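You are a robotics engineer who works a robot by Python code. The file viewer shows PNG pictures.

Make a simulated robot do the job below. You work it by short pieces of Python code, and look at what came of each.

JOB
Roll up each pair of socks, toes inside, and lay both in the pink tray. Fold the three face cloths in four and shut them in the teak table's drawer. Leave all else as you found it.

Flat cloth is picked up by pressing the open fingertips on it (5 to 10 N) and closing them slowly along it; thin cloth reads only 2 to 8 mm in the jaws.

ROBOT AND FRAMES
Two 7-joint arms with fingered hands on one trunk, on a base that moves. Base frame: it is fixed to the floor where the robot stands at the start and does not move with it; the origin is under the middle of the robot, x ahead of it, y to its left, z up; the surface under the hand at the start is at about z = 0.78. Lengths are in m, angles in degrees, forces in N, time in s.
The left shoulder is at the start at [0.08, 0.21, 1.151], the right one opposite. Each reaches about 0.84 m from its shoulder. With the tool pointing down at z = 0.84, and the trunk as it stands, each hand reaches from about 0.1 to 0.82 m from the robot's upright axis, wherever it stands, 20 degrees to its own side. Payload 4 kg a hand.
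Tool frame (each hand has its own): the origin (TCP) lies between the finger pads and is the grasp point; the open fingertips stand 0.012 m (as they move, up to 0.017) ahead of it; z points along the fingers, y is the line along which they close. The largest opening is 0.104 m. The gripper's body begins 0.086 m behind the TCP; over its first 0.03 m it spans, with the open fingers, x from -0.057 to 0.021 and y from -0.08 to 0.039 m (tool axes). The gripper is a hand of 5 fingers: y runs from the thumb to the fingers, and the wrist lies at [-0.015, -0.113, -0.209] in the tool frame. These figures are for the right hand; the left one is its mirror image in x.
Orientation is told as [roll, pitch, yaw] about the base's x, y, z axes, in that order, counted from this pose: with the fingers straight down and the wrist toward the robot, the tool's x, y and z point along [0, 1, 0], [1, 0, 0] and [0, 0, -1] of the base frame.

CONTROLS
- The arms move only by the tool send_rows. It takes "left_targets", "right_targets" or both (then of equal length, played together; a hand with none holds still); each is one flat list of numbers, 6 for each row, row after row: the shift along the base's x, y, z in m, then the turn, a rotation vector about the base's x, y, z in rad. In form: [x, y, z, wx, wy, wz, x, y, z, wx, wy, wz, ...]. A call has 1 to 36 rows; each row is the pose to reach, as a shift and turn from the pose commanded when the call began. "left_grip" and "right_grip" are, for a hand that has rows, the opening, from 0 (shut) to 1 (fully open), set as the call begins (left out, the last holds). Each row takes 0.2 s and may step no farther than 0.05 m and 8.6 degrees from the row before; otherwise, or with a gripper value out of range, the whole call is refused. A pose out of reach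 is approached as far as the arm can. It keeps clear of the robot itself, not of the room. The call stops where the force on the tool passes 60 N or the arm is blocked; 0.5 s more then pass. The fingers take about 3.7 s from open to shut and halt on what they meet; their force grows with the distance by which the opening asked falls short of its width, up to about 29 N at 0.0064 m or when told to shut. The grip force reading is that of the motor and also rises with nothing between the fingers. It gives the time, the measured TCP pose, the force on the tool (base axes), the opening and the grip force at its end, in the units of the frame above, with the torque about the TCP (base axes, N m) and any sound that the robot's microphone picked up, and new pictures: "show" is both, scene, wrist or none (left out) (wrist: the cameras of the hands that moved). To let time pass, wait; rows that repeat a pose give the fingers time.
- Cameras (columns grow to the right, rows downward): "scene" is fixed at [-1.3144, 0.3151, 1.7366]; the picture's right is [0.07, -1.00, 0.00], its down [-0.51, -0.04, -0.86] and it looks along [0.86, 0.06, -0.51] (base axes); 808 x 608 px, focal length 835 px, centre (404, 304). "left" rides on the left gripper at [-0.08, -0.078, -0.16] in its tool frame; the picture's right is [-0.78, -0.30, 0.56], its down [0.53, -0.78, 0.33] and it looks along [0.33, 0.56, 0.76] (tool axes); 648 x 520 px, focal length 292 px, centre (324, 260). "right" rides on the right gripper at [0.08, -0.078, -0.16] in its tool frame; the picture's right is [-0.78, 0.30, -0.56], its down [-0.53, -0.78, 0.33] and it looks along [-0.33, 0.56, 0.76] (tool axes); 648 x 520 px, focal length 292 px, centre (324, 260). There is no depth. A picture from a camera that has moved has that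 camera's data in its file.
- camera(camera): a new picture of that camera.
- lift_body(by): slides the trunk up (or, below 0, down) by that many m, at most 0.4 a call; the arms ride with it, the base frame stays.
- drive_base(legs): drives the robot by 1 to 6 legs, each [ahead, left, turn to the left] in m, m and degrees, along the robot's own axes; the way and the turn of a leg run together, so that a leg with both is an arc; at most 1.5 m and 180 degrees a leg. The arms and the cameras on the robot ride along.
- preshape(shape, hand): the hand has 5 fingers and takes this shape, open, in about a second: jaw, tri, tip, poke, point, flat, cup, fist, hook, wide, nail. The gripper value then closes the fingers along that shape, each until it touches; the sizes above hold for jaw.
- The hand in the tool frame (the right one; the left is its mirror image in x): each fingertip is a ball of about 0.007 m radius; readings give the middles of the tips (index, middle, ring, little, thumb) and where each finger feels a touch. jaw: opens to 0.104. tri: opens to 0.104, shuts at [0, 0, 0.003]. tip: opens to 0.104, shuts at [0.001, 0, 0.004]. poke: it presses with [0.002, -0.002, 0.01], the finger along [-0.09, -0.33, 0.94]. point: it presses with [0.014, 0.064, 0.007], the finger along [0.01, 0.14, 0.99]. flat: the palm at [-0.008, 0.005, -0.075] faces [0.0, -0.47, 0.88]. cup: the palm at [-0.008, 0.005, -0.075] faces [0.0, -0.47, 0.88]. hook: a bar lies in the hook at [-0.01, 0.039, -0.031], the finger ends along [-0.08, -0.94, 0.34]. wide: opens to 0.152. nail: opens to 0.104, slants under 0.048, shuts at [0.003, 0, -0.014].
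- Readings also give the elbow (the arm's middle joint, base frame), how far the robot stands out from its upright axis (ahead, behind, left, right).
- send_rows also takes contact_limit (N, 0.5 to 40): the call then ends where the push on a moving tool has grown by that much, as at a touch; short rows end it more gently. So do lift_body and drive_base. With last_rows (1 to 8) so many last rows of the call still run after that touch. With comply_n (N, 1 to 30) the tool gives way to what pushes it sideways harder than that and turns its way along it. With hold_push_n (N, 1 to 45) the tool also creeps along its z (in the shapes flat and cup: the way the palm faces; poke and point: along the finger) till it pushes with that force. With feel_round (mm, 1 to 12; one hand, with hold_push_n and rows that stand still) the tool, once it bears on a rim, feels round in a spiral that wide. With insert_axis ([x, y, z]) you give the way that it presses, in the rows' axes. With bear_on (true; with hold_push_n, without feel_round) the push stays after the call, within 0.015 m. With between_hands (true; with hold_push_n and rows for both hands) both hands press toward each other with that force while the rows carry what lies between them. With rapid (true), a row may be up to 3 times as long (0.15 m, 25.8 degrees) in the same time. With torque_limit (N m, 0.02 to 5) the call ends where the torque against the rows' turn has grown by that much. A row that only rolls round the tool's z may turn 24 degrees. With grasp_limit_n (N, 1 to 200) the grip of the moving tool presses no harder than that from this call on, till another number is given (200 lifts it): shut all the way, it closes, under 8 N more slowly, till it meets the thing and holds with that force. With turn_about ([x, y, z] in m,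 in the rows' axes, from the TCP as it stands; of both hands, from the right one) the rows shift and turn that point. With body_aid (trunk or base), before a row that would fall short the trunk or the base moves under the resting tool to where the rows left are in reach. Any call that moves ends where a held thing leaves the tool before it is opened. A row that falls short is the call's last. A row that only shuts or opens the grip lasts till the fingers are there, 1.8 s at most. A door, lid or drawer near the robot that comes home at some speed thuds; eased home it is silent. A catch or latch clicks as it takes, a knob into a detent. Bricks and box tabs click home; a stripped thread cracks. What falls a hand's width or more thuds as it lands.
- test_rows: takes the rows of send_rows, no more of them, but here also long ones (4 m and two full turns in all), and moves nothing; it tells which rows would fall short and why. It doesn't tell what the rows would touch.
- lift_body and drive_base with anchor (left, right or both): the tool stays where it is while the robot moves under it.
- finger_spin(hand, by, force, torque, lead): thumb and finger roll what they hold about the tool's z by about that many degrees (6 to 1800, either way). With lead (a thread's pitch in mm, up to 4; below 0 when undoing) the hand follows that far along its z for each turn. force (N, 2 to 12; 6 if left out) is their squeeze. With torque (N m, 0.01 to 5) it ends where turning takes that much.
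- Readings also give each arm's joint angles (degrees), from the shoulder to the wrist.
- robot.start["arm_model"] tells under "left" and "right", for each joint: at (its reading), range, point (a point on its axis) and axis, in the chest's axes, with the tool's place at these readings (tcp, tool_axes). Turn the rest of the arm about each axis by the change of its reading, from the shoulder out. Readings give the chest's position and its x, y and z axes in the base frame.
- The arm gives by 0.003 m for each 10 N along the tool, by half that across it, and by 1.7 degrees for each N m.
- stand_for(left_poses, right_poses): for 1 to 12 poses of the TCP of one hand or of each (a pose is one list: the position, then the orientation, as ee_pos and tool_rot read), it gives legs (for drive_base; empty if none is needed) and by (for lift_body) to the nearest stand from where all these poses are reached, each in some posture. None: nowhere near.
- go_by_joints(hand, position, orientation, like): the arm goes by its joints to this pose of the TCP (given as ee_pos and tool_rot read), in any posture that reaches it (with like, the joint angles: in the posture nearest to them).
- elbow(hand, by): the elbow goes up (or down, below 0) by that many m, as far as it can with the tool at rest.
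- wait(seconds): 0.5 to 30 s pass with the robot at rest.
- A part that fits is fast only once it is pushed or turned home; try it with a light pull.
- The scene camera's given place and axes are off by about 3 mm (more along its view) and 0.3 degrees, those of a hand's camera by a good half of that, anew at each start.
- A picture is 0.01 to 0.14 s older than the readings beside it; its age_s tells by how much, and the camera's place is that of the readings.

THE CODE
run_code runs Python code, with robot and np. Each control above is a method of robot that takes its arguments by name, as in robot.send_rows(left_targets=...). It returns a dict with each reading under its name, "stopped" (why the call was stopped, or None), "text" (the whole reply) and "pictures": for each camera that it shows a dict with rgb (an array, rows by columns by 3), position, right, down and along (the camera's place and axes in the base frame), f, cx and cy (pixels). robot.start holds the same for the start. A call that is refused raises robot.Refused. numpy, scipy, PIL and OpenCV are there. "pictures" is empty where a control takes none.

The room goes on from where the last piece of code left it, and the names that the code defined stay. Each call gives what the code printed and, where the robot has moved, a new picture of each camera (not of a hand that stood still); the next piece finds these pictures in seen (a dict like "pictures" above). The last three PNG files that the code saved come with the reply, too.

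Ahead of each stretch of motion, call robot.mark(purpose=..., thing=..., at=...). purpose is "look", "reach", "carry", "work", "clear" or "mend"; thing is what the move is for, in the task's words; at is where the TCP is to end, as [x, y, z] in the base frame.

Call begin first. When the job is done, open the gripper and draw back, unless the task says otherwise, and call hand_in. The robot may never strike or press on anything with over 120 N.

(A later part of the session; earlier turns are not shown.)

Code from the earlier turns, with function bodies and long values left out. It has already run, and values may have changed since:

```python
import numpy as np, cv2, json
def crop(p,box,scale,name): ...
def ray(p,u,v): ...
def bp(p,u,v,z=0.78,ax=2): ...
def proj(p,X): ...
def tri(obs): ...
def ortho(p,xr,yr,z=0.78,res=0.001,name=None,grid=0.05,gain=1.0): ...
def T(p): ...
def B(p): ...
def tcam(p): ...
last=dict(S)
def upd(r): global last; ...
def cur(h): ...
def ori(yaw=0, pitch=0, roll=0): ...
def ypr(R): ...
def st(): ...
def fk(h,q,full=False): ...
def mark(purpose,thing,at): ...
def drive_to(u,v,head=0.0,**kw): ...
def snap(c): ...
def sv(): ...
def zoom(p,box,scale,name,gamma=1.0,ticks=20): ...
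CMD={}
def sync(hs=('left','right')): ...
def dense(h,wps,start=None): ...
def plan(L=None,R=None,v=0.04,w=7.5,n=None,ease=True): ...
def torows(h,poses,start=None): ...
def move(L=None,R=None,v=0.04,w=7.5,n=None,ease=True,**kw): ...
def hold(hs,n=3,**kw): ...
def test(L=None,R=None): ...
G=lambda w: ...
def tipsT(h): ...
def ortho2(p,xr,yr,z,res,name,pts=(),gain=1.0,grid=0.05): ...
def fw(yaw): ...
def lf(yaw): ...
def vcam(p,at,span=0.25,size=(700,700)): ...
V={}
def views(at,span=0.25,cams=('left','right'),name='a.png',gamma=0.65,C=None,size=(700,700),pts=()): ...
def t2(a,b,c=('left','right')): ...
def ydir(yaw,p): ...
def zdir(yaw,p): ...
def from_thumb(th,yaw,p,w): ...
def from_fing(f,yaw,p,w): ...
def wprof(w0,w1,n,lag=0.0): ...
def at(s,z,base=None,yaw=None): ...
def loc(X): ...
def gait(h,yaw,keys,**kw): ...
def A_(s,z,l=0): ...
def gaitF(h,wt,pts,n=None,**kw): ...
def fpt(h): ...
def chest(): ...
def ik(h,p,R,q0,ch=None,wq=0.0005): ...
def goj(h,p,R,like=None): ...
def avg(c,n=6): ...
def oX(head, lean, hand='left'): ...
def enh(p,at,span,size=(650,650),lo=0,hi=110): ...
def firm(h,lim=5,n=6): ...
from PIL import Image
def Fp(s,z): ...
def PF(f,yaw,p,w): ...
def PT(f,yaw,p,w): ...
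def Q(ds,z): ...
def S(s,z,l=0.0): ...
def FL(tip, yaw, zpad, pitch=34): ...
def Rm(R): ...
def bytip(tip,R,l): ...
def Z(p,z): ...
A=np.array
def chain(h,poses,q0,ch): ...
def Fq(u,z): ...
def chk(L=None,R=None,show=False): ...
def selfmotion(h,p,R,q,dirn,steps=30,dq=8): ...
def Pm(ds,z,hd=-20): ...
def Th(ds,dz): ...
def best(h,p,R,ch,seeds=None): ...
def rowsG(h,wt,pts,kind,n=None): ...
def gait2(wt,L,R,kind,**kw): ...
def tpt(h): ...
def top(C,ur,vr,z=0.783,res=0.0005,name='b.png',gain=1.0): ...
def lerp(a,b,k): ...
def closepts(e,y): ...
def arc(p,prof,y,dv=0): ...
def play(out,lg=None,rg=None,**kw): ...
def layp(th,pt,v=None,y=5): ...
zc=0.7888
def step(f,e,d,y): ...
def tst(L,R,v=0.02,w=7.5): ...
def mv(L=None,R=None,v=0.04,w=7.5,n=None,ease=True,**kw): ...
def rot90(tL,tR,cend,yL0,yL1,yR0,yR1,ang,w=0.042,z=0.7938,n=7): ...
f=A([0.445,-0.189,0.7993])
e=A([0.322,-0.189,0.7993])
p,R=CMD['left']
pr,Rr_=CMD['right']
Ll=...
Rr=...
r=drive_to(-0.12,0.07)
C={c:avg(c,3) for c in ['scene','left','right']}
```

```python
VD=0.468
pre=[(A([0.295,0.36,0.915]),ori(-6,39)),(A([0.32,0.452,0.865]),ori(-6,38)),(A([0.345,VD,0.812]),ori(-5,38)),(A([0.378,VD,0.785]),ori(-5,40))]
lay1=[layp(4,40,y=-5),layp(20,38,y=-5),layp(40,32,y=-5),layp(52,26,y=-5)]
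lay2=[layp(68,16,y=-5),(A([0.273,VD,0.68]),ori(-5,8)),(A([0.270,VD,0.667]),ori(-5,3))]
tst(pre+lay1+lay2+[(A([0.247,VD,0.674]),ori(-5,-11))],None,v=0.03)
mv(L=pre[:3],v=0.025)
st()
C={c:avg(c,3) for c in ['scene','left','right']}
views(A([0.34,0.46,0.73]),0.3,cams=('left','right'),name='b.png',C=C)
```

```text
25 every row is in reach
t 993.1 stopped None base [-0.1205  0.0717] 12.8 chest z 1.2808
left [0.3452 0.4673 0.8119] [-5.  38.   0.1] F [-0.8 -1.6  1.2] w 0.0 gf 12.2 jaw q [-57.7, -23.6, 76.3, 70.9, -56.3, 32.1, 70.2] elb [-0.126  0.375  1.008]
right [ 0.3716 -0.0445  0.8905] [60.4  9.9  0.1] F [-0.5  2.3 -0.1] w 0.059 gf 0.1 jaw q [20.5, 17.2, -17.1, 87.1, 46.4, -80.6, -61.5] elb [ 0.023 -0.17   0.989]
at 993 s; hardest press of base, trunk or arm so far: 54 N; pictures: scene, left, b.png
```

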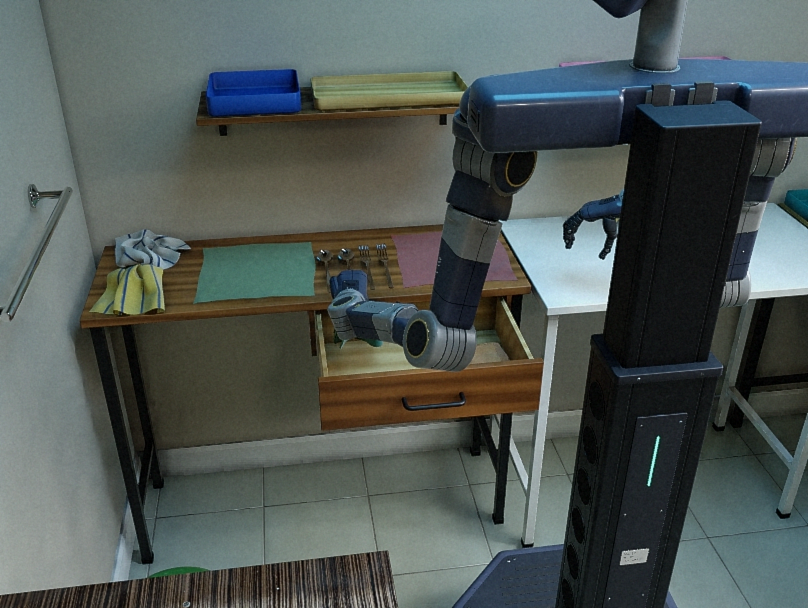

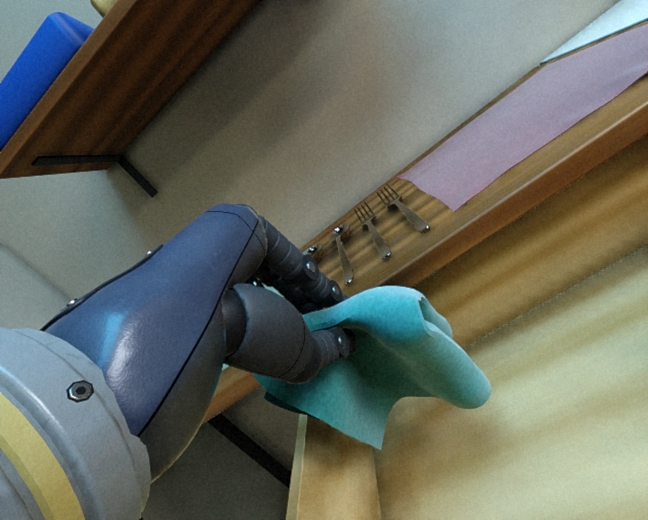

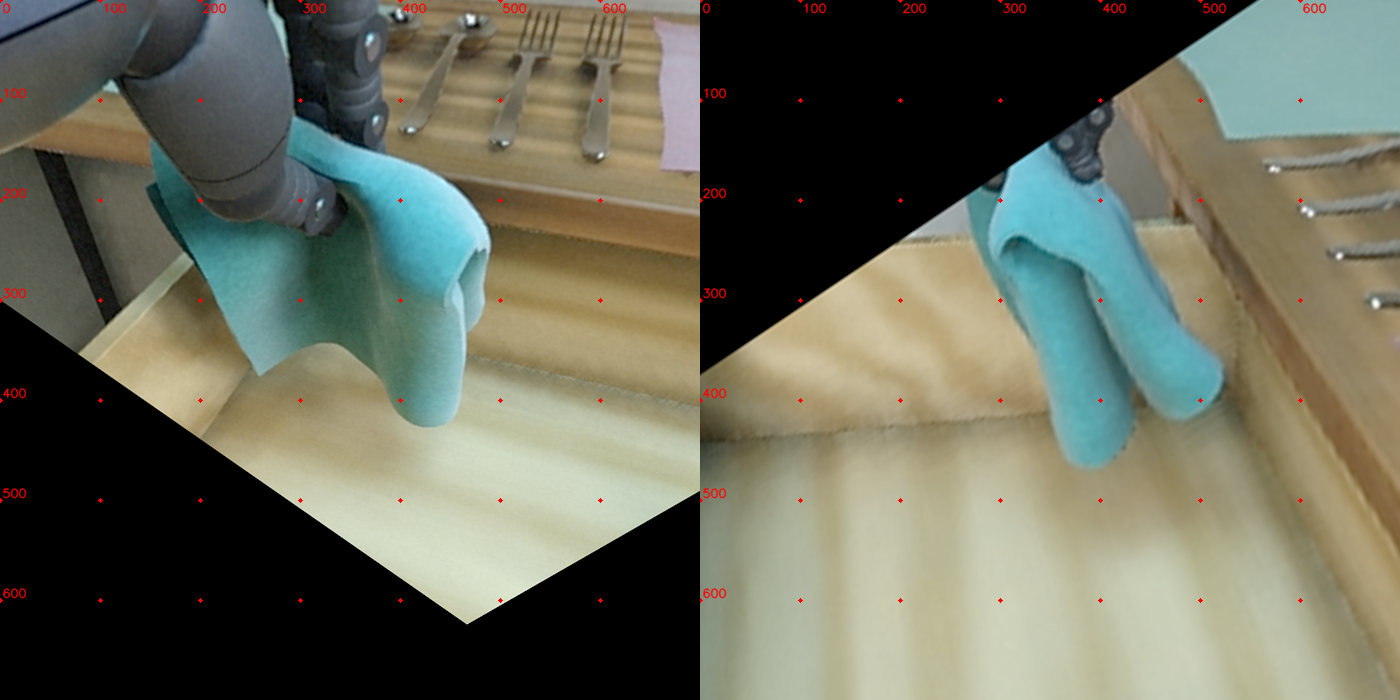

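```python
wl=[bp(V['left'],250,370,0.641),bp(V['left'],203,437,0.641),bp(V['right'],0,443,0.641),bp(V['right'],480,410,0.641)];print(np.round(wl,3))
t2((425,425),(390,466))
assert min(w[1] for w in wl[:2])>0.538
mv(L=pre[3:]+lay1,v=0.014)
st()
C={c:avg(c,3) for c in ['scene','left','right']}
views(A([0.33,0.47,0.68]),0.3,cams=('left','right'),name='b.png',C=C)
```

```text
[[0.389 0.546 0.641]
 [0.332 0.546 0.641]
 [0.179 0.554 0.641]
 [0.422 0.548 0.641]]
[0.3492 0.4254 0.689 ] err 0.0035
t 996.4 stopped None base [-0.1205  0.0717] 12.8 chest z 1.2814
left [0.2956 0.4679 0.7303] [-5.2 25.8  0.1] F [ 0.7 -2.6  0.4] w 0.0 gf 12.2 jaw q [-56.0, -24.7, 71.4, 63.7, -62.8, 30.2, 73.1] elb [-0.133  0.378  1.012]
right [ 0.3717 -0.0446  0.8906] [60.4  9.9  0.1] F [-0.1  2.5  0. ] w 0.059 gf 0.1 jaw q [20.5, 17.2, -17.1, 86.9, 46.4, -80.5, -61.5] elb [ 0.023 -0.17   0.989]
at 997 s; hardest press of base, trunk or arm so far: 54 N; pictures: scene, left, b.png
```

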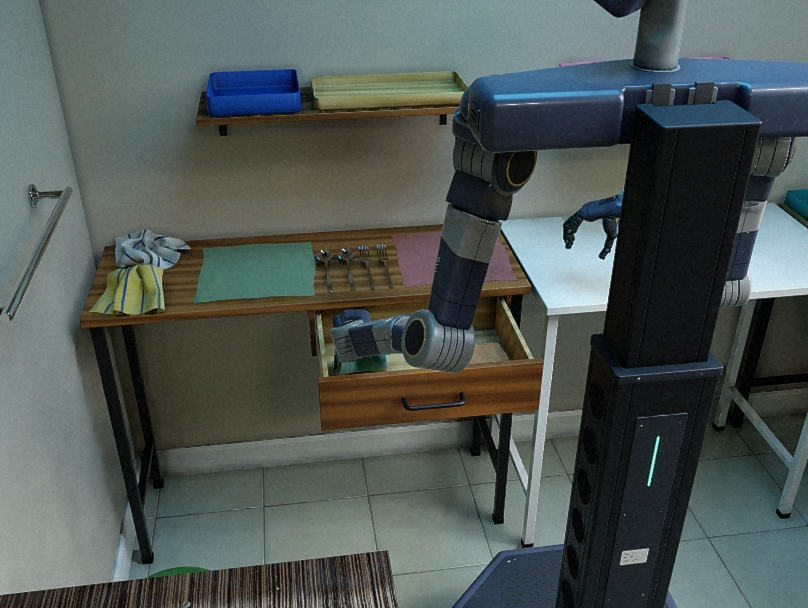

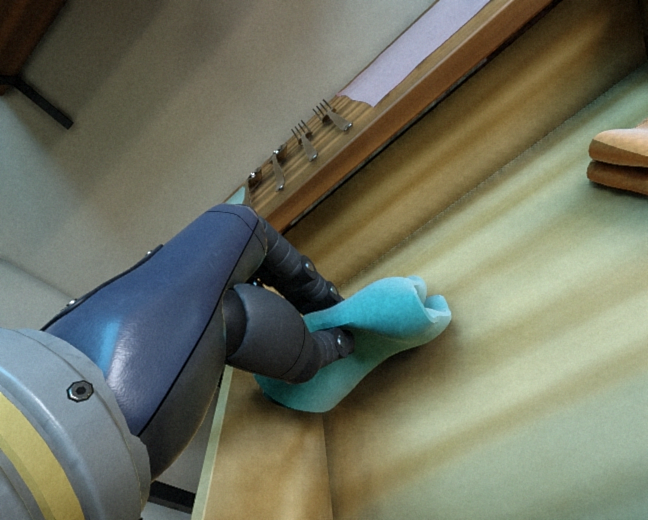

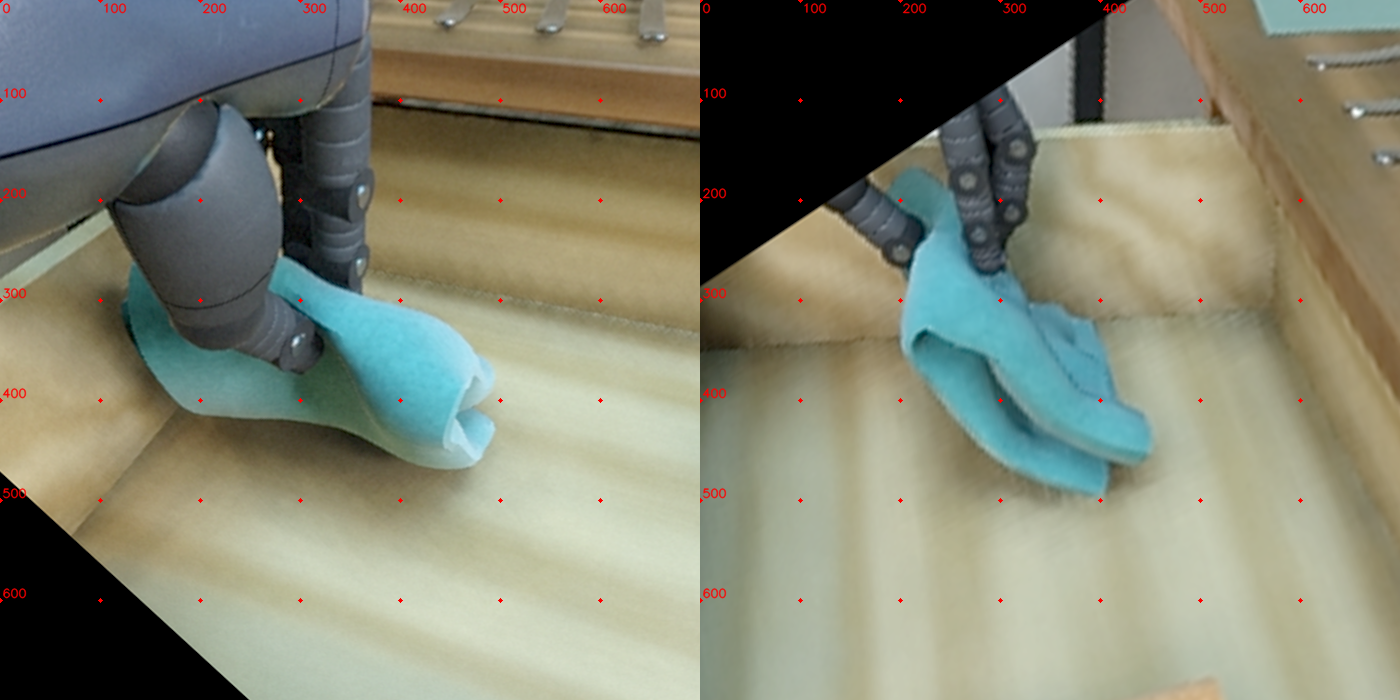

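```python
mv(L=lay2,v=0.012)
f=fpt('left');print(f,T(last['left_wrist_force']))
mark('clear','teal face cloth',f+A([-0.03,0,0.008]))
gaitF('left',0.048,[(Z(f,0.6635),-2,-5),(Z(f,0.663),-7,-5),(Z(f,0.663),-11,-5)],grasp_limit_n=200)
st();print(tipsT('left'))
C={c:avg(c,3) for c in ['scene','left','right']}
views(A([0.30,0.47,0.655]),0.3,cams=('left','right'),name='b.png',C=C)
```

```text
[0.2777 0.4673 0.6634] [-0.6484 -1.0861  4.3   ]
t 1001.1 stopped None base [-0.1205  0.0717] 12.8 chest z 1.2811
left [0.2483 0.4703 0.6741] [ -5.  -10.7   0.2] F [ 2.5 -1.1  1.9] w 0.0466 gf 0.1 jaw q [-105.5, -61.2, 36.9, 64.7, 48.5, -7.5, 33.3] elb [0.016 0.544 1.151]
right [ 0.3716 -0.0443  0.8907] [60.4  9.9  0.1] F [0.  2.4 0.5] w 0.059 gf 0.0 jaw q [20.6, 17.1, -17.1, 87.1, 46.4, -80.6, -61.5] elb [ 0.023 -0.17   0.989]
[[0.2764 0.4616 0.6642]
 [0.2783 0.4784 0.6656]
 [0.2808 0.4961 0.668 ]
 [0.2882 0.5085 0.6795]
 [0.2158 0.4733 0.6773]]
at 1001 s; hardest press of base, trunk or arm so far: 54 N; pictures: scene, left, b.png
```

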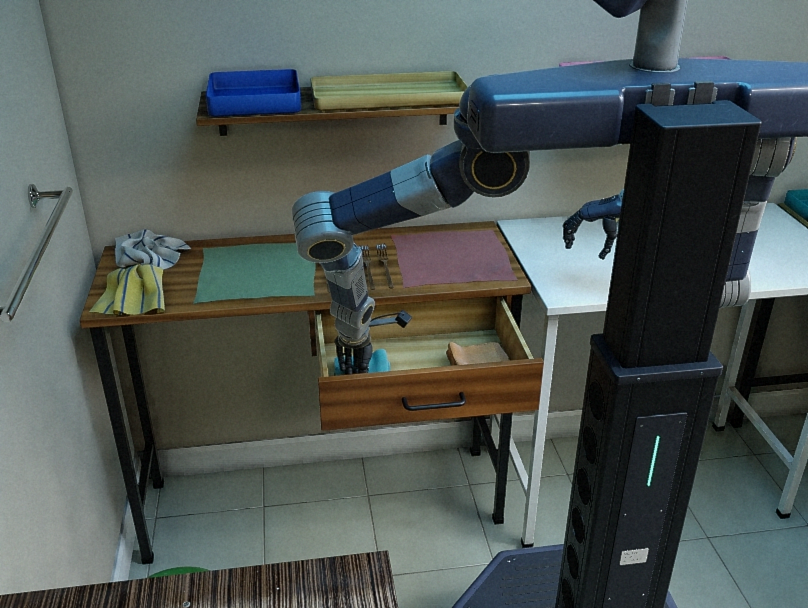

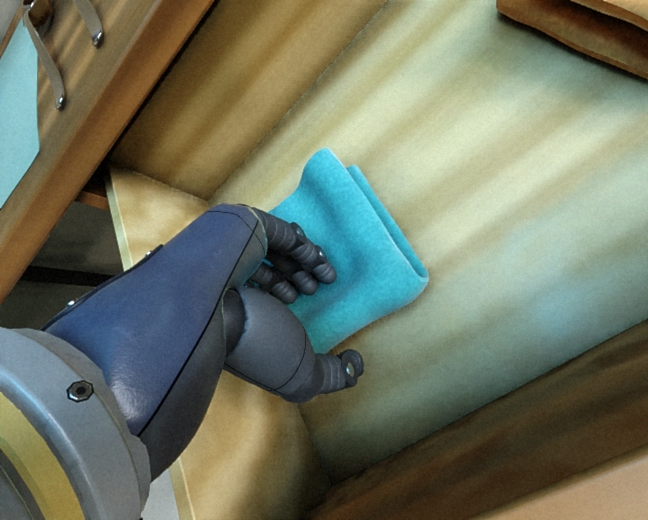

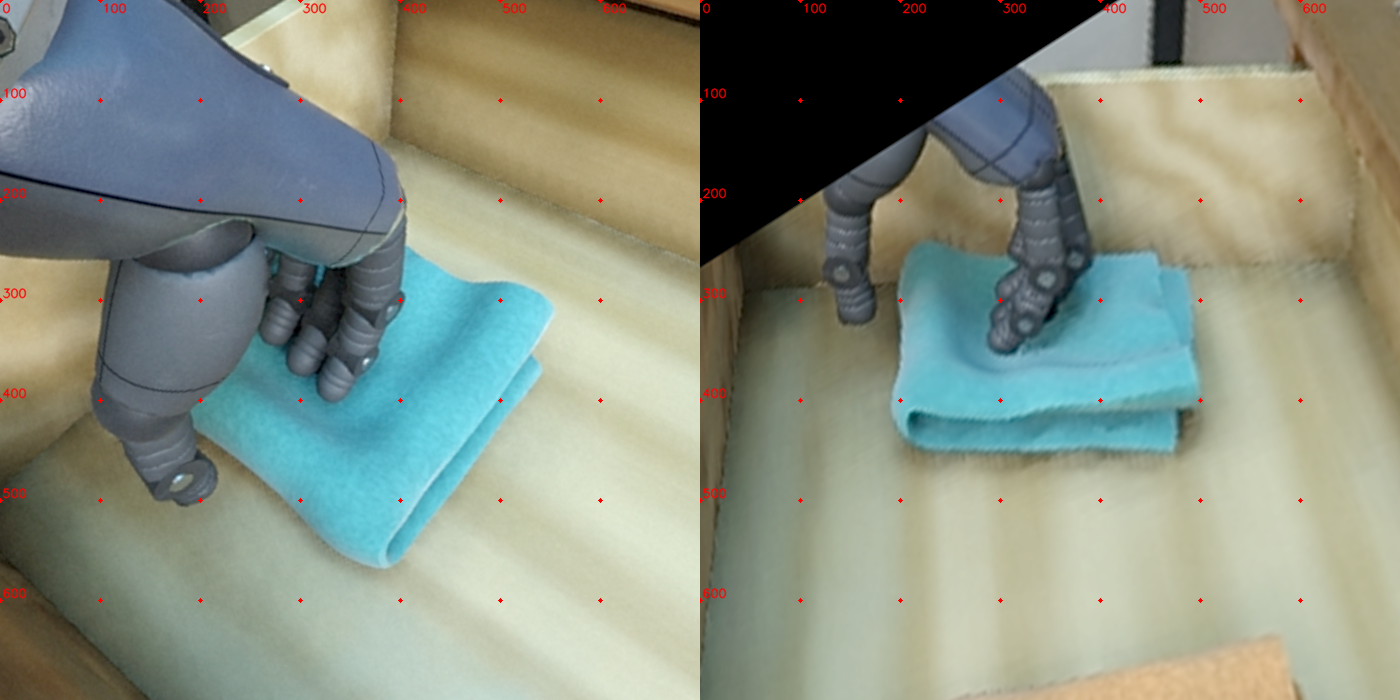

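```python
p,R=CMD['left']
tl=A([0.40,0.22,0.885])
LA=[(p+A([0.002,0,0.04]),R),(A([0.265,0.465,0.78]),ori(-7,-7)),(A([0.30,0.41,0.85]),ori(-12,-2)),(tl,ori(-24,0))]
tst(LA,None,v=0.03);tst(LA[:2],None,v=0.03);tst(LA[:1],None,v=0.03)
LB=[(p+A([0.002,0,0.04]),R),(A([0.30,0.465,0.77]),ori(5,0)),(A([0.345,0.45,0.86]),ori(10,5))]
tst(LB,None,v=0.03)
q=A(last['left_joint angles'])
for x in selfmotion('left',p,R,q,A([1,1,0,0,0,0,0.]),steps=30,dq=12)[::2]: print(x)
```

```text
18 left hand would fall short: row 14, 15, 16, 17, 18 (row 14: joint 1 at its end (1 is at the shoulder); short by 0.005 m and 0.0 degrees; another posture of the arm reaches the last pose; with body_aid the robot looks for a place from which the rows are in reac
6 every row is in reach
3 every row is in reach
10 every row is in reach
(array([-105.,  -60.,   38.,   64.,   57.,   -8.,   24.]), array([0.014, 0.543, 1.147]))
(array([-99., -56.,  46.,  64.,  63., -14.,   6.]), array([-0.019,  0.535,  1.123]))
(array([-91., -48.,  58.,  64.,  61., -23.,  -9.]), array([-0.057,  0.509,  1.087]))
(array([-84., -38.,  70.,  64.,  54., -33., -21.]), array([-0.082,  0.467,  1.049]))
(array([-79., -28.,  83.,  64.,  46., -41., -33.]), array([-0.089,  0.414,  1.016]))
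(array([-80., -18.,  99.,  64.,  38., -47., -43.]), array([-0.078,  0.365,  0.995]))
(array([-88., -12., 118.,  64.,  32., -51., -50.]), array([-0.062,  0.331,  0.986]))
(array([-101.,   -9.,  137.,   64.,   29.,  -53.,  -54.]), array([-0.05 ,  0.313,  0.982]))
(array([-116.,   -7.,  155.,   64.,   26.,  -54.,  -57.]), array([-0.041,  0.302,  0.981]))
(array([-131.,   -7.,  174.,   64.,   24.,  -55.,  -59.]), array([-0.034,  0.293,  0.981]))
(array([-146.,   -7.,  192.,   64.,   23.,  -56.,  -61.]), array([-0.026,  0.286,  0.981]))
(array([-162.,   -8.,  210.,   64.,   21.,  -56.,  -63.]), array([-0.018,  0.278,  0.982]))
(array([-176.,   -9.,  229.,   64.,   18.,  -57.,  -67.]), array([-0.006,  0.268,  0.983]))
(array([-188.,  -13.,  248.,   64.,   13.,  -58.,  -72.]), array([0.015, 0.254, 0.987]))
(array([-194.,  -20.,  266.,   64.,    6.,  -60.,  -80.]), array([0.053, 0.236, 1.   ]))
at 1001 s; hardest press of base, trunk or arm so far: 54 N; pictures: scene
```

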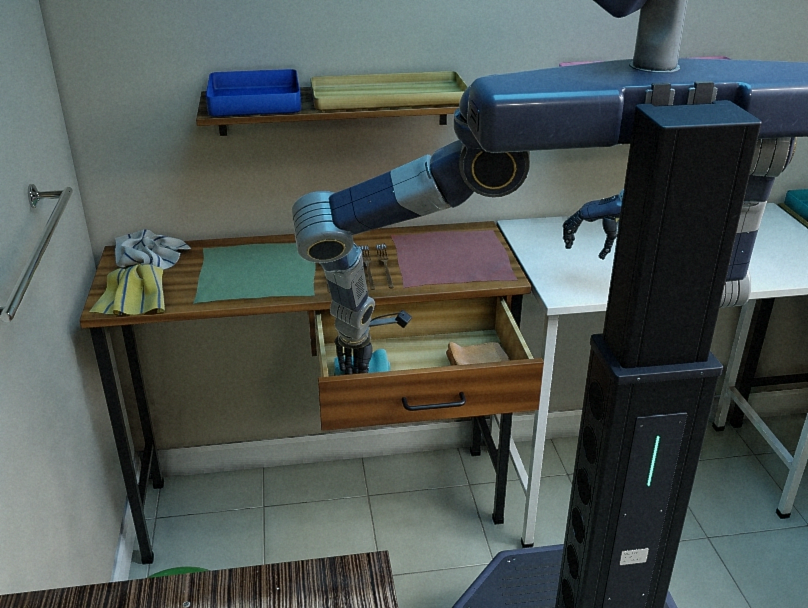

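```python
cands={}
for nm,(u1,v1,z1,pt1,y1),(u2,v2,z2,pt2,y2_) in [('a',(0.25,0.42,0.81,0,-5),(0.27,0.26,0.85,8,-10)),('b',(0.24,0.42,0.81,8,0),(0.25,0.24,0.85,15,0)),('c',(0.26,0.42,0.81,5,10),(0.29,0.26,0.86,12,10)),('d',(0.22,0.42,0.81,0,0),(0.22,0.22,0.85,5,-5))]:
    cands[nm]=[(p+A([0.002,0,0.04]),R),(A([0.25,0.465,0.77]),ori(-5,-6)),(A([u1,v1,z1]),ori(y1,pt1)),(A([u2,v2,z2]),ori(y2_,pt2)),(tl,ori(-24,0))]
    print(nm);tst(cands[nm]+[(tl+A([0.1,-0.05,-0.05]),ori(-26,-5))],None,v=0.035)
```

```text
a
22 every row is in reach
b
23 every row is in reach
c
24 every row is in reach
d
25 every row is in reach
at 1001 s; hardest press of base, trunk or arm so far: 54 N; pictures: scene
```

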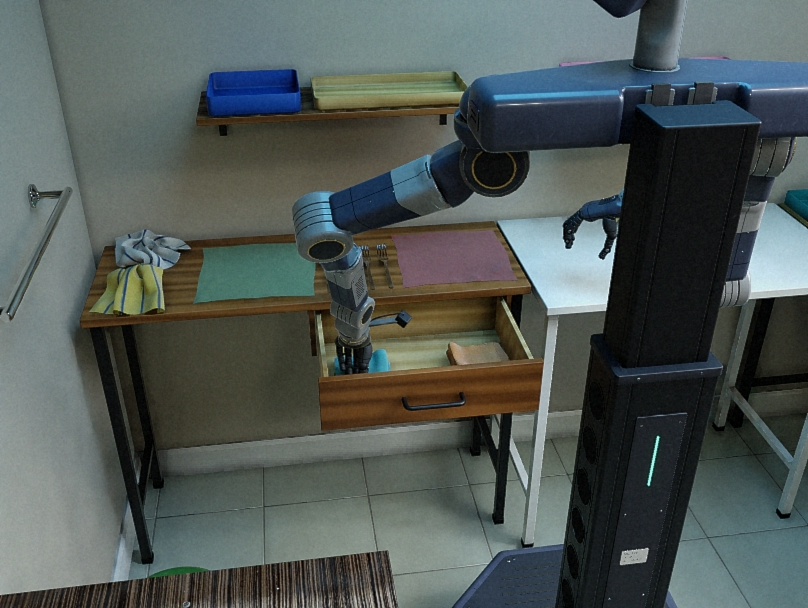

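```python
pr,Rr_=CMD['right']
Rr=[(pr,Rr_),(pr+A([0,0,0.0005]),Rr_),(A([0.376,-0.05,0.89]),ori(54,8)),(A([0.388,-0.065,0.888]),ori(40,4)),(A([0.40,-0.08,0.885]),ori(24,0))]
mark('clear','teal face cloth',tl)
mv(L=cands['a'],R=Rr,v=0.035,lg=G(0.06))
Cd={c:avg(c,3) for c in ['scene']}
Vs=vcam(Cd['scene'],A([0.30,0.33,0.67]),0.55,(1000,600));Image.fromarray(Vs['rgb']).save('a.png')
mark('reach','yellow face cloth',A([0.50,-0.22,0.885]))
r=drive_to(-0.022,-0.372);sync();print(r['stopped'])
st()
C={c:avg(c,4) for c in ['scene','left','right']}
views(A([0.68,-0.37,0.79]),0.36,cams=('left','right'),name='b.png',C=C)
```

```text
None
t 1009.0 stopped None base [-0.025 -0.366] 13.0 chest z 1.281
left [ 0.4989 -0.216   0.8857] [-24.1  -0.1  -0. ] F [ 1.9 -1.3 -1.1] w 0.0609 gf 0.1 jaw q [-50.9, 31.8, 71.5, 91.4, -2.9, -75.9, -49.2] elb [ 0.137 -0.284  1.023]
right [ 0.4991 -0.5156  0.8843] [23.9 -0.1  0.2] F [0.2 1.6 0.4] w 0.059 gf 0.0 jaw q [14.5, 16.1, -17.2, 91.7, 17.6, -72.2, -20.1] elb [ 0.119 -0.595  0.988]
at 1009 s; hardest press of base, trunk or arm so far: 54 N; pictures: scene, right, left, a.png, b.png
```

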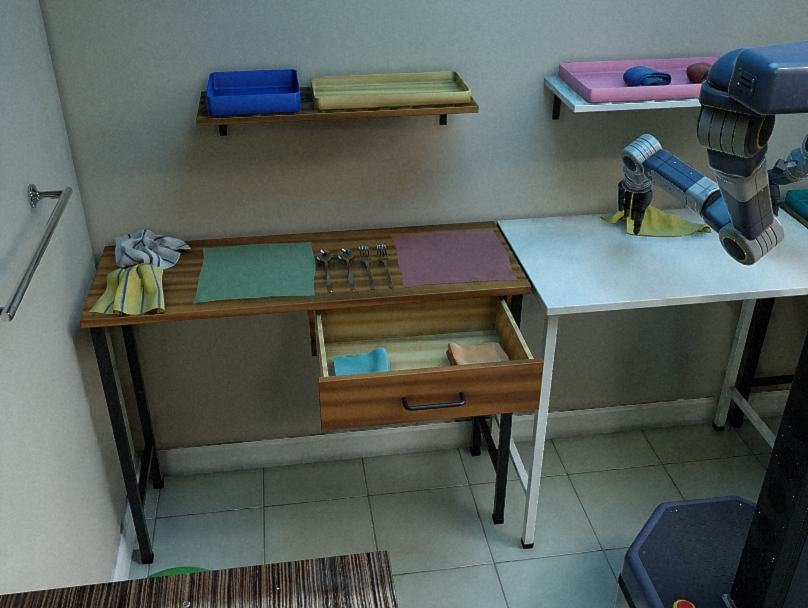

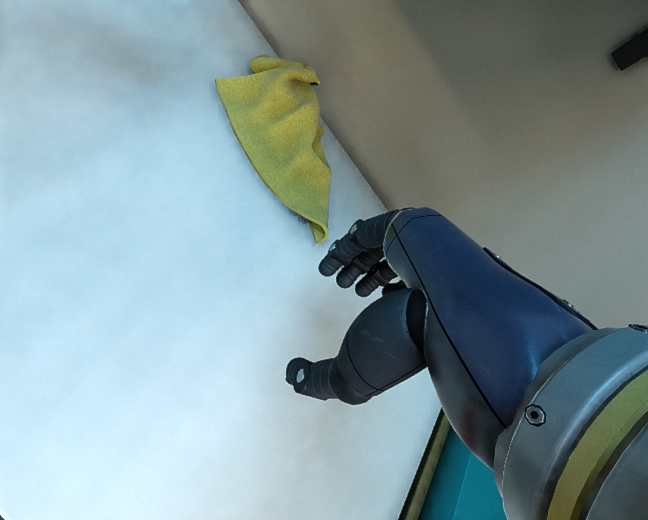

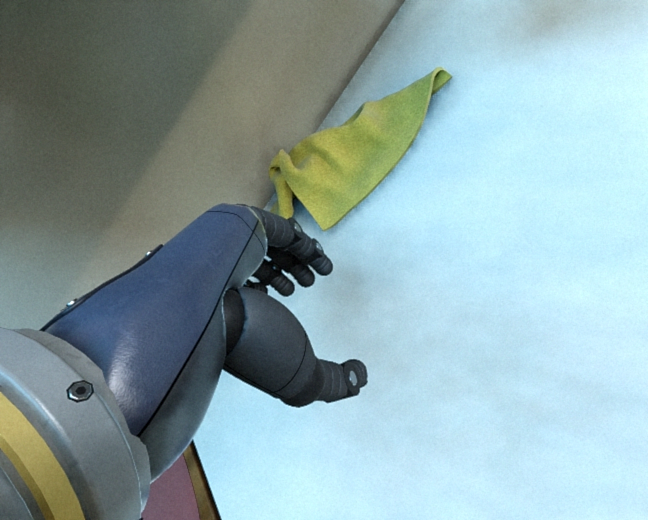

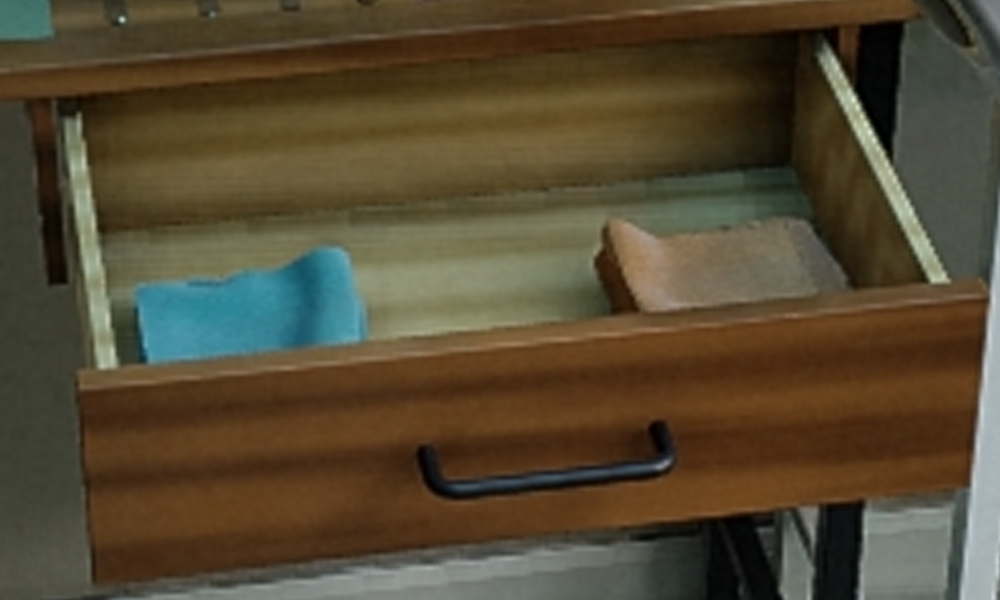

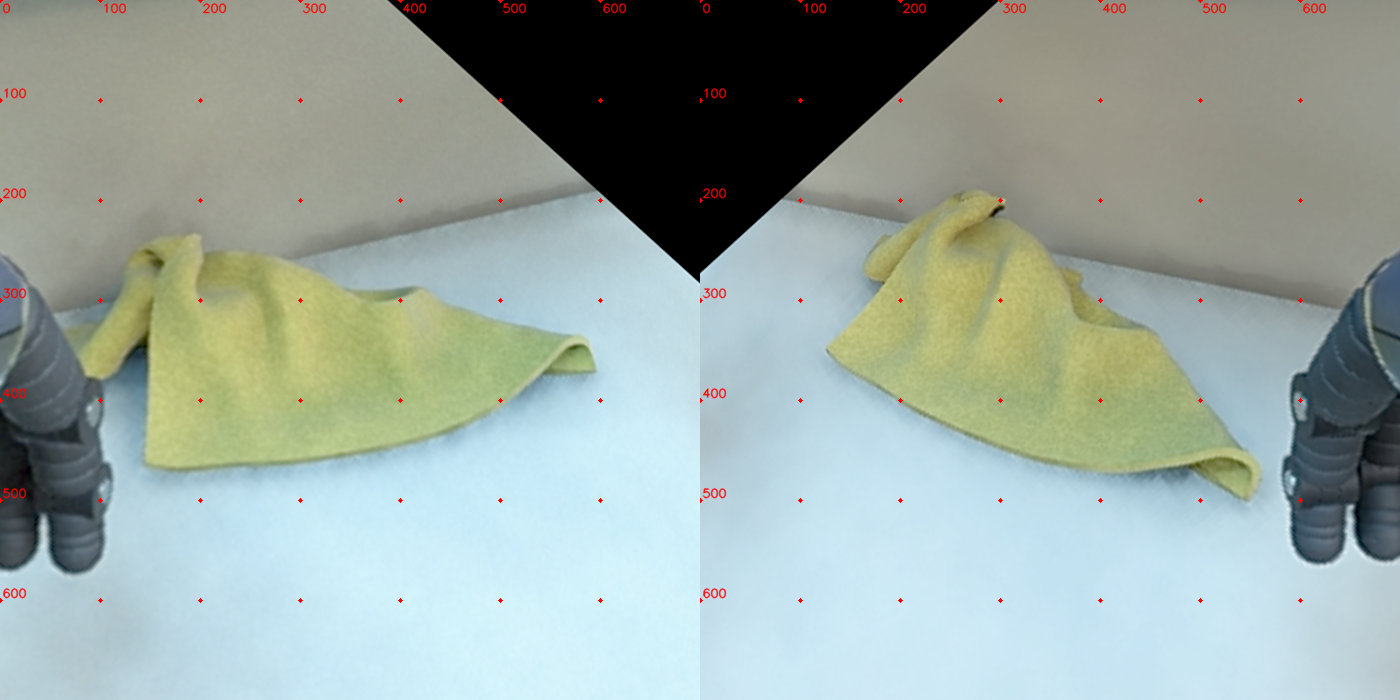

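```python
t2((146,464),(127,351));t2((596,372),(550,498));t2((578,339),(535,452));t2((415,290),(445,328));t2((198,236),(300,207))
print('under edge',bp(V['left'],545,372,0.782),bp(V['right'],497,468,0.782))
top({'left':C['left'],'right':C['right']},(0.56,0.82),(-0.54,-0.20),z=0.785)
```

```text
[ 0.645  -0.2584  0.785 ] err 0.0005
[ 0.6236 -0.482   0.7846] err 0.0000
[ 0.6302 -0.4717  0.8036] err 0.0006
[ 0.6977 -0.4146  0.8039] err 0.0003
[ 0.7529 -0.313   0.8263] err 0.0027
under edge [ 0.6355 -0.46    0.782 ] [ 0.6347 -0.4571  0.782 ]
at 1009 s; hardest press of base, trunk or arm so far: 54 N; pictures: b.png
```

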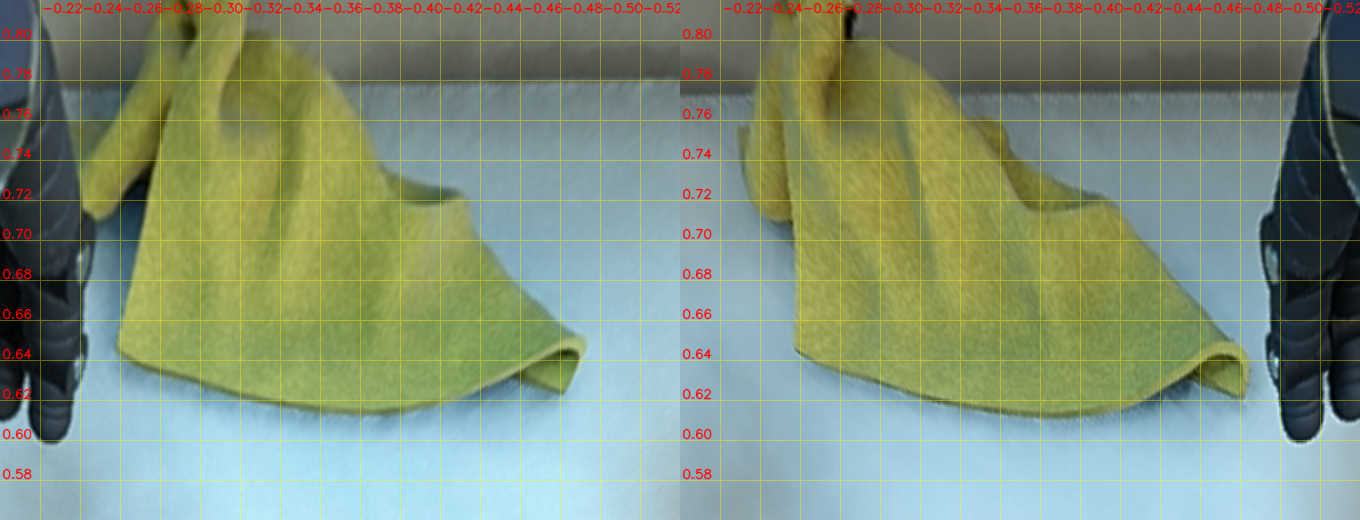

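```python
fL=A([0.660,-0.284,zc]);fR=A([0.631,-0.402,zc]);yL,yR=-38,32
Ll=[PF(A([0.60,-0.25,0.86]),-31,-3,0.06),PF(Z(fL,0.818),yL,-5,0.06)]
Rr=[PF(A([0.59,-0.45,0.86]),28,-3,0.06),PF(Z(fR,0.818),yR,-5,0.06)]
mark('reach','yellow face cloth',PF(fR,yR,-5,0.06)[0])
mv(L=Ll,R=Rr,v=0.03)
st();print(tipsT('left'),tipsT('right'))
C={c:avg(c,4) for c in ['left','right']}
views(A([0.65,-0.36,0.79]),0.28,cams=('left','right'),name='b.png',C=C,pts=[Z(t,0.783) for t in list(tipsT('left')[:3])+list(tipsT('right')[:3])])
```

```text
t 1011.2 stopped None base [-0.025 -0.366] 13.0 chest z 1.2816
left [ 0.6307 -0.2609  0.825 ] [-38.  -5.  -0.] F [ 1.1 -1.1  0. ] w 0.0609 gf 0.1 jaw q [-20.4, 54.2, 55.9, 34.9, -15.9, -57.3, -58.1] elb [ 0.272 -0.25   1.097]
right [ 0.5994 -0.4205  0.8255] [32.2 -4.9  0.1] F [-1.6  0.9  0.6] w 0.059 gf 0.0 jaw q [-1.3, 40.3, -20.4, 48.6, 22.8, -56.3, -18.5] elb [ 0.238 -0.576  1.041]
[[ 0.6558 -0.2869  0.8173]
 [ 0.6662 -0.2747  0.8182]
 [ 0.6772 -0.2622  0.8217]
 [ 0.6884 -0.2531  0.8337]
 [ 0.5999 -0.2376  0.8254]] [[ 0.6271 -0.3964  0.8183]
 [ 0.6362 -0.411   0.8179]
 [ 0.6453 -0.4237  0.8227]
 [ 0.6563 -0.4349  0.8337]
 [ 0.5674 -0.4416  0.8255]]
at 1011 s; hardest press of base, trunk or arm so far: 54 N; pictures: scene, right, left, b.png
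```

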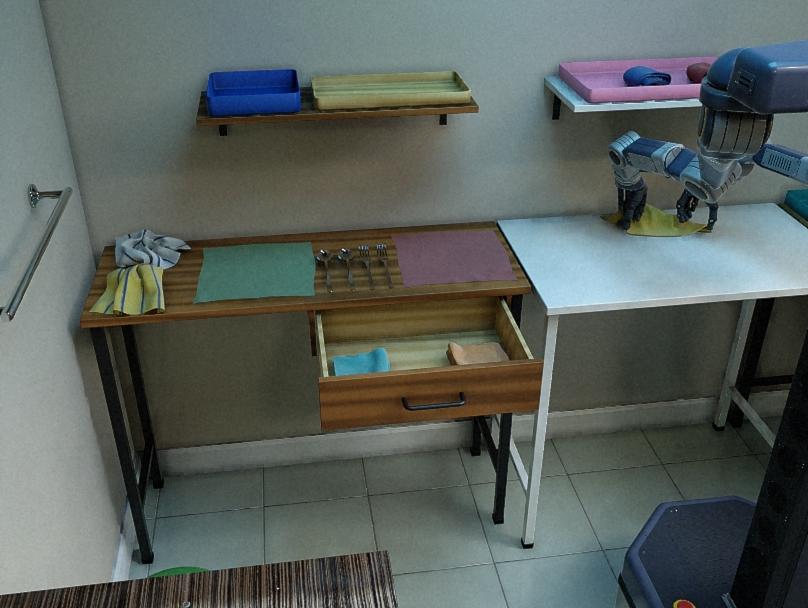

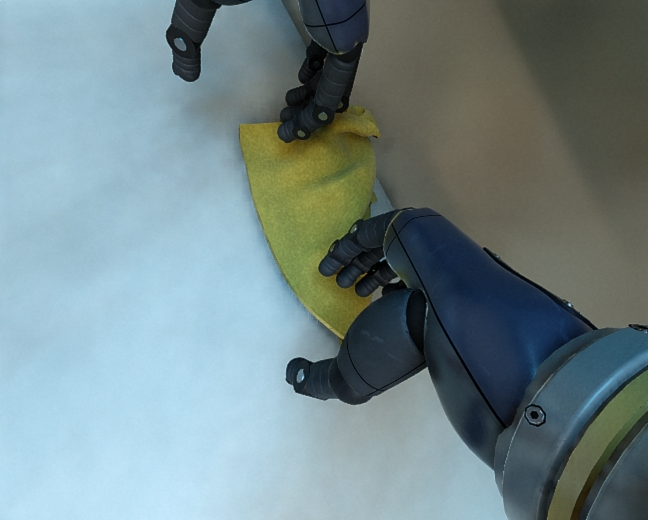

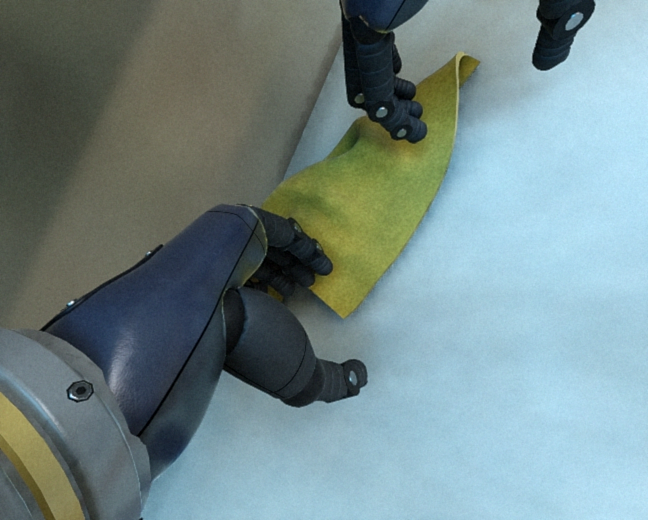

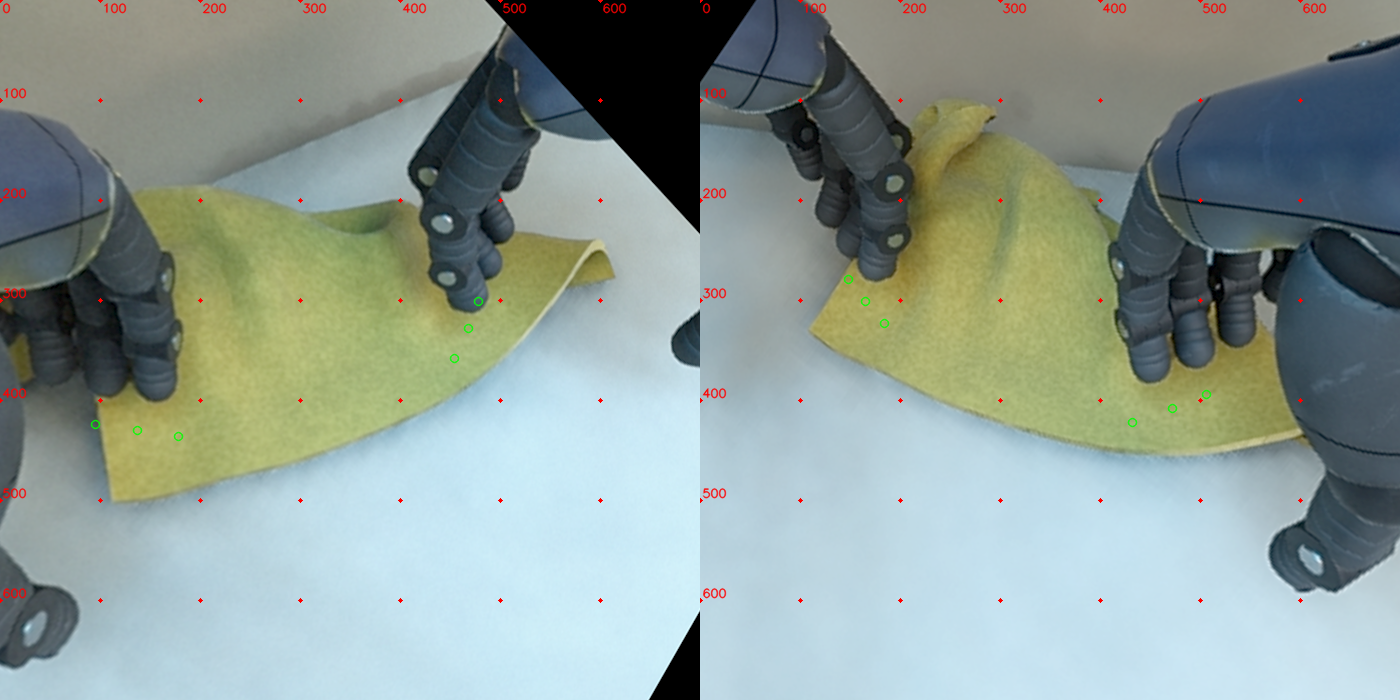

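```python
mv(L=[PF(Z(fL,0.80),yL,-5,0.06),PF(fL,yL,-5,0.06)],R=[PF(Z(fR,0.80),yR,-5,0.06),PF(fR,yR,-5,0.06)],v=0.012)
print(T(last['left_wrist_force']),T(last['right_wrist_force']))
Ll=[PF(A([u,v,zc]),y,-5,0.06) for u,v,y in [(0.595,-0.26,-37),(0.53,-0.215,-35),(0.47,-0.165,-33),(0.412,-0.125,-32)]]
Rr=[PF(A([u,v,zc]),y,-5,0.06) for u,v,y in [(0.572,-0.380,32),(0.512,-0.336,32),(0.456,-0.287,32),(0.40,-0.2475,32)]]
mark('work','yellow face cloth',Rr[-1][0])
mv(L=Ll,R=Rr,v=0.016)
st();print(tipsT('left')[:2],tipsT('right')[:2])
C={c:avg(c,4) for c in ['left','right','scene']}
top({'left':C['left'],'right':C['right']},(0.33,0.72),(-0.46,-0.04),z=0.784,res=0.0006)
```

```text
[ 0.6213 -1.3653  3.6   ] [-0.2092  1.377   3.3   ]
t 1017.7 stopped None base [-0.0249 -0.366 ] 13.0 chest z 1.2806
left [ 0.3812 -0.1037  0.7975] [-31.9  -4.5   0. ] F [ 2.1 -1.7  3.7] w 0.0607 gf 0.1 jaw q [-56.8, -3.7, 77.4, 93.5, 30.2, -73.3, -56.0] elb [ 0.025 -0.145  0.982]
right [ 0.3685 -0.2659  0.7976] [32.1 -4.8  0. ] F [-0.6  1.4  1.4] w 0.0605 gf 0.0 jaw q [-21.0, 13.1, -30.4, 80.9, -4.9, -61.9, 21.8] elb [ 0.109 -0.565  0.985]
[[ 0.409  -0.1269  0.7901]
 [ 0.418  -0.1136  0.791 ]] [[ 0.3963 -0.2419  0.7904]
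 [ 0.4053 -0.2565  0.79  ]]
at 1018 s; hardest press of base, trunk or arm so far: 54 N; pictures: scene, right, left, b.png
```

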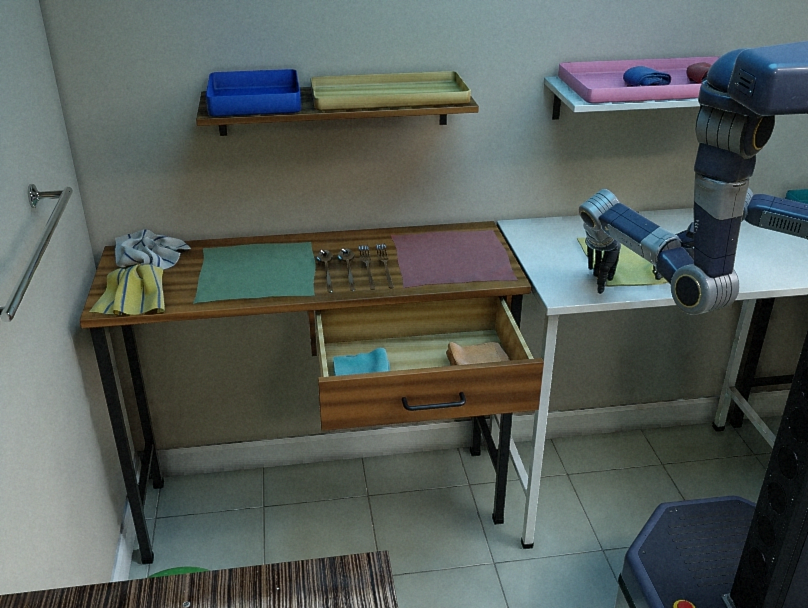

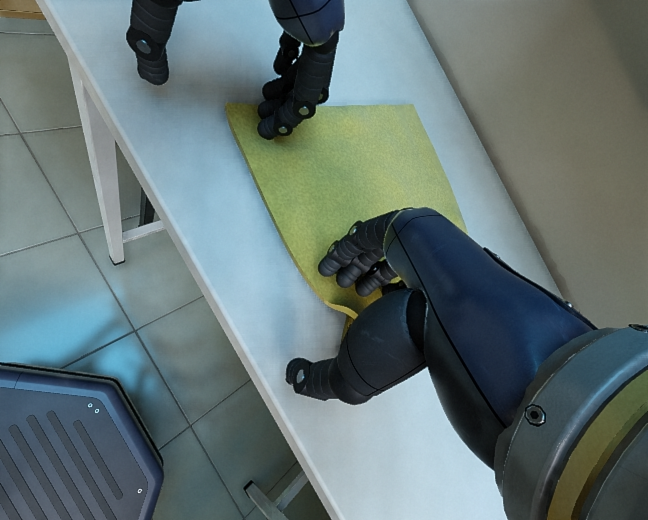

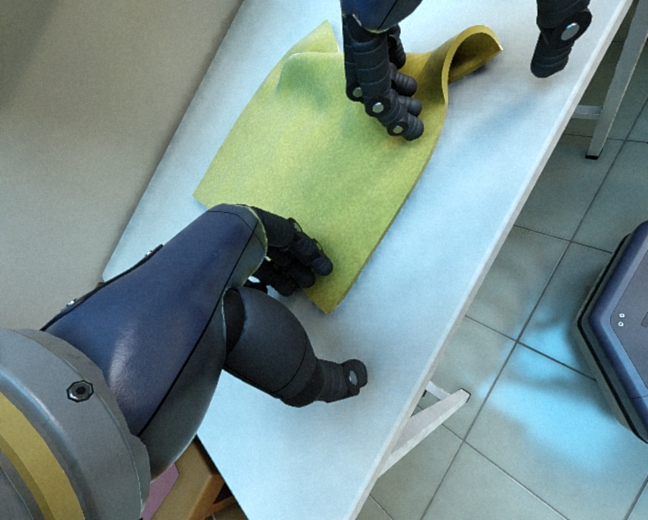

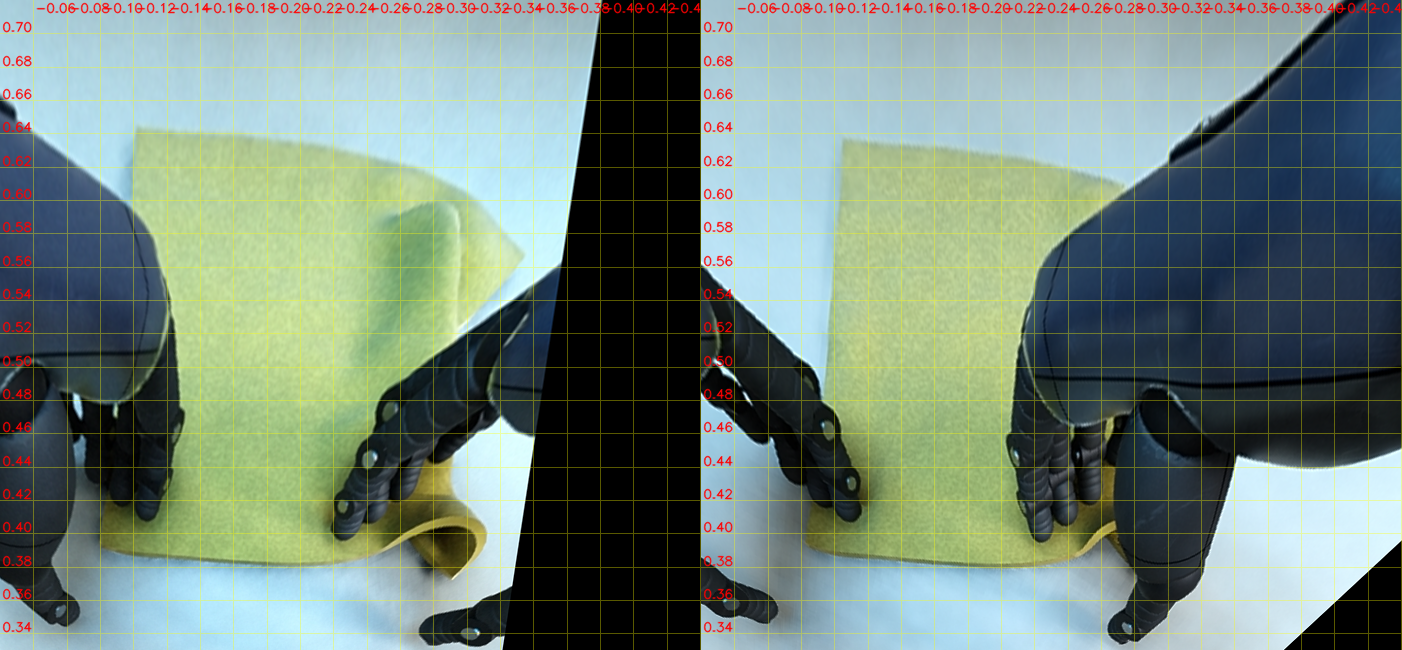

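```python
f=fpt('right')
Rr=[PF(Z(f,0.812),32,-5,0.06),PF(A([0.40,-0.27,0.845]),30,-4,0.06),PF(A([0.40,-0.335,0.85]),26,-2,0.06)]
mark('reach','yellow face cloth',Rr[-1][0])
mv(R=Rr,v=0.018)
C={c:avg(c,4) for c in ['left','right','scene']}
views(A([0.47,-0.29,0.79]),0.3,cams=('left','right'),name='a.png',C=C)
top({'left':C['left'],'right':C['right']},(0.33,0.68),(-0.42,-0.06),z=0.784,res=0.0006)
```

```text
at 1020 s; hardest press of base, trunk or arm so far: 54 N; pictures: scene, right, a.png, b.png
```

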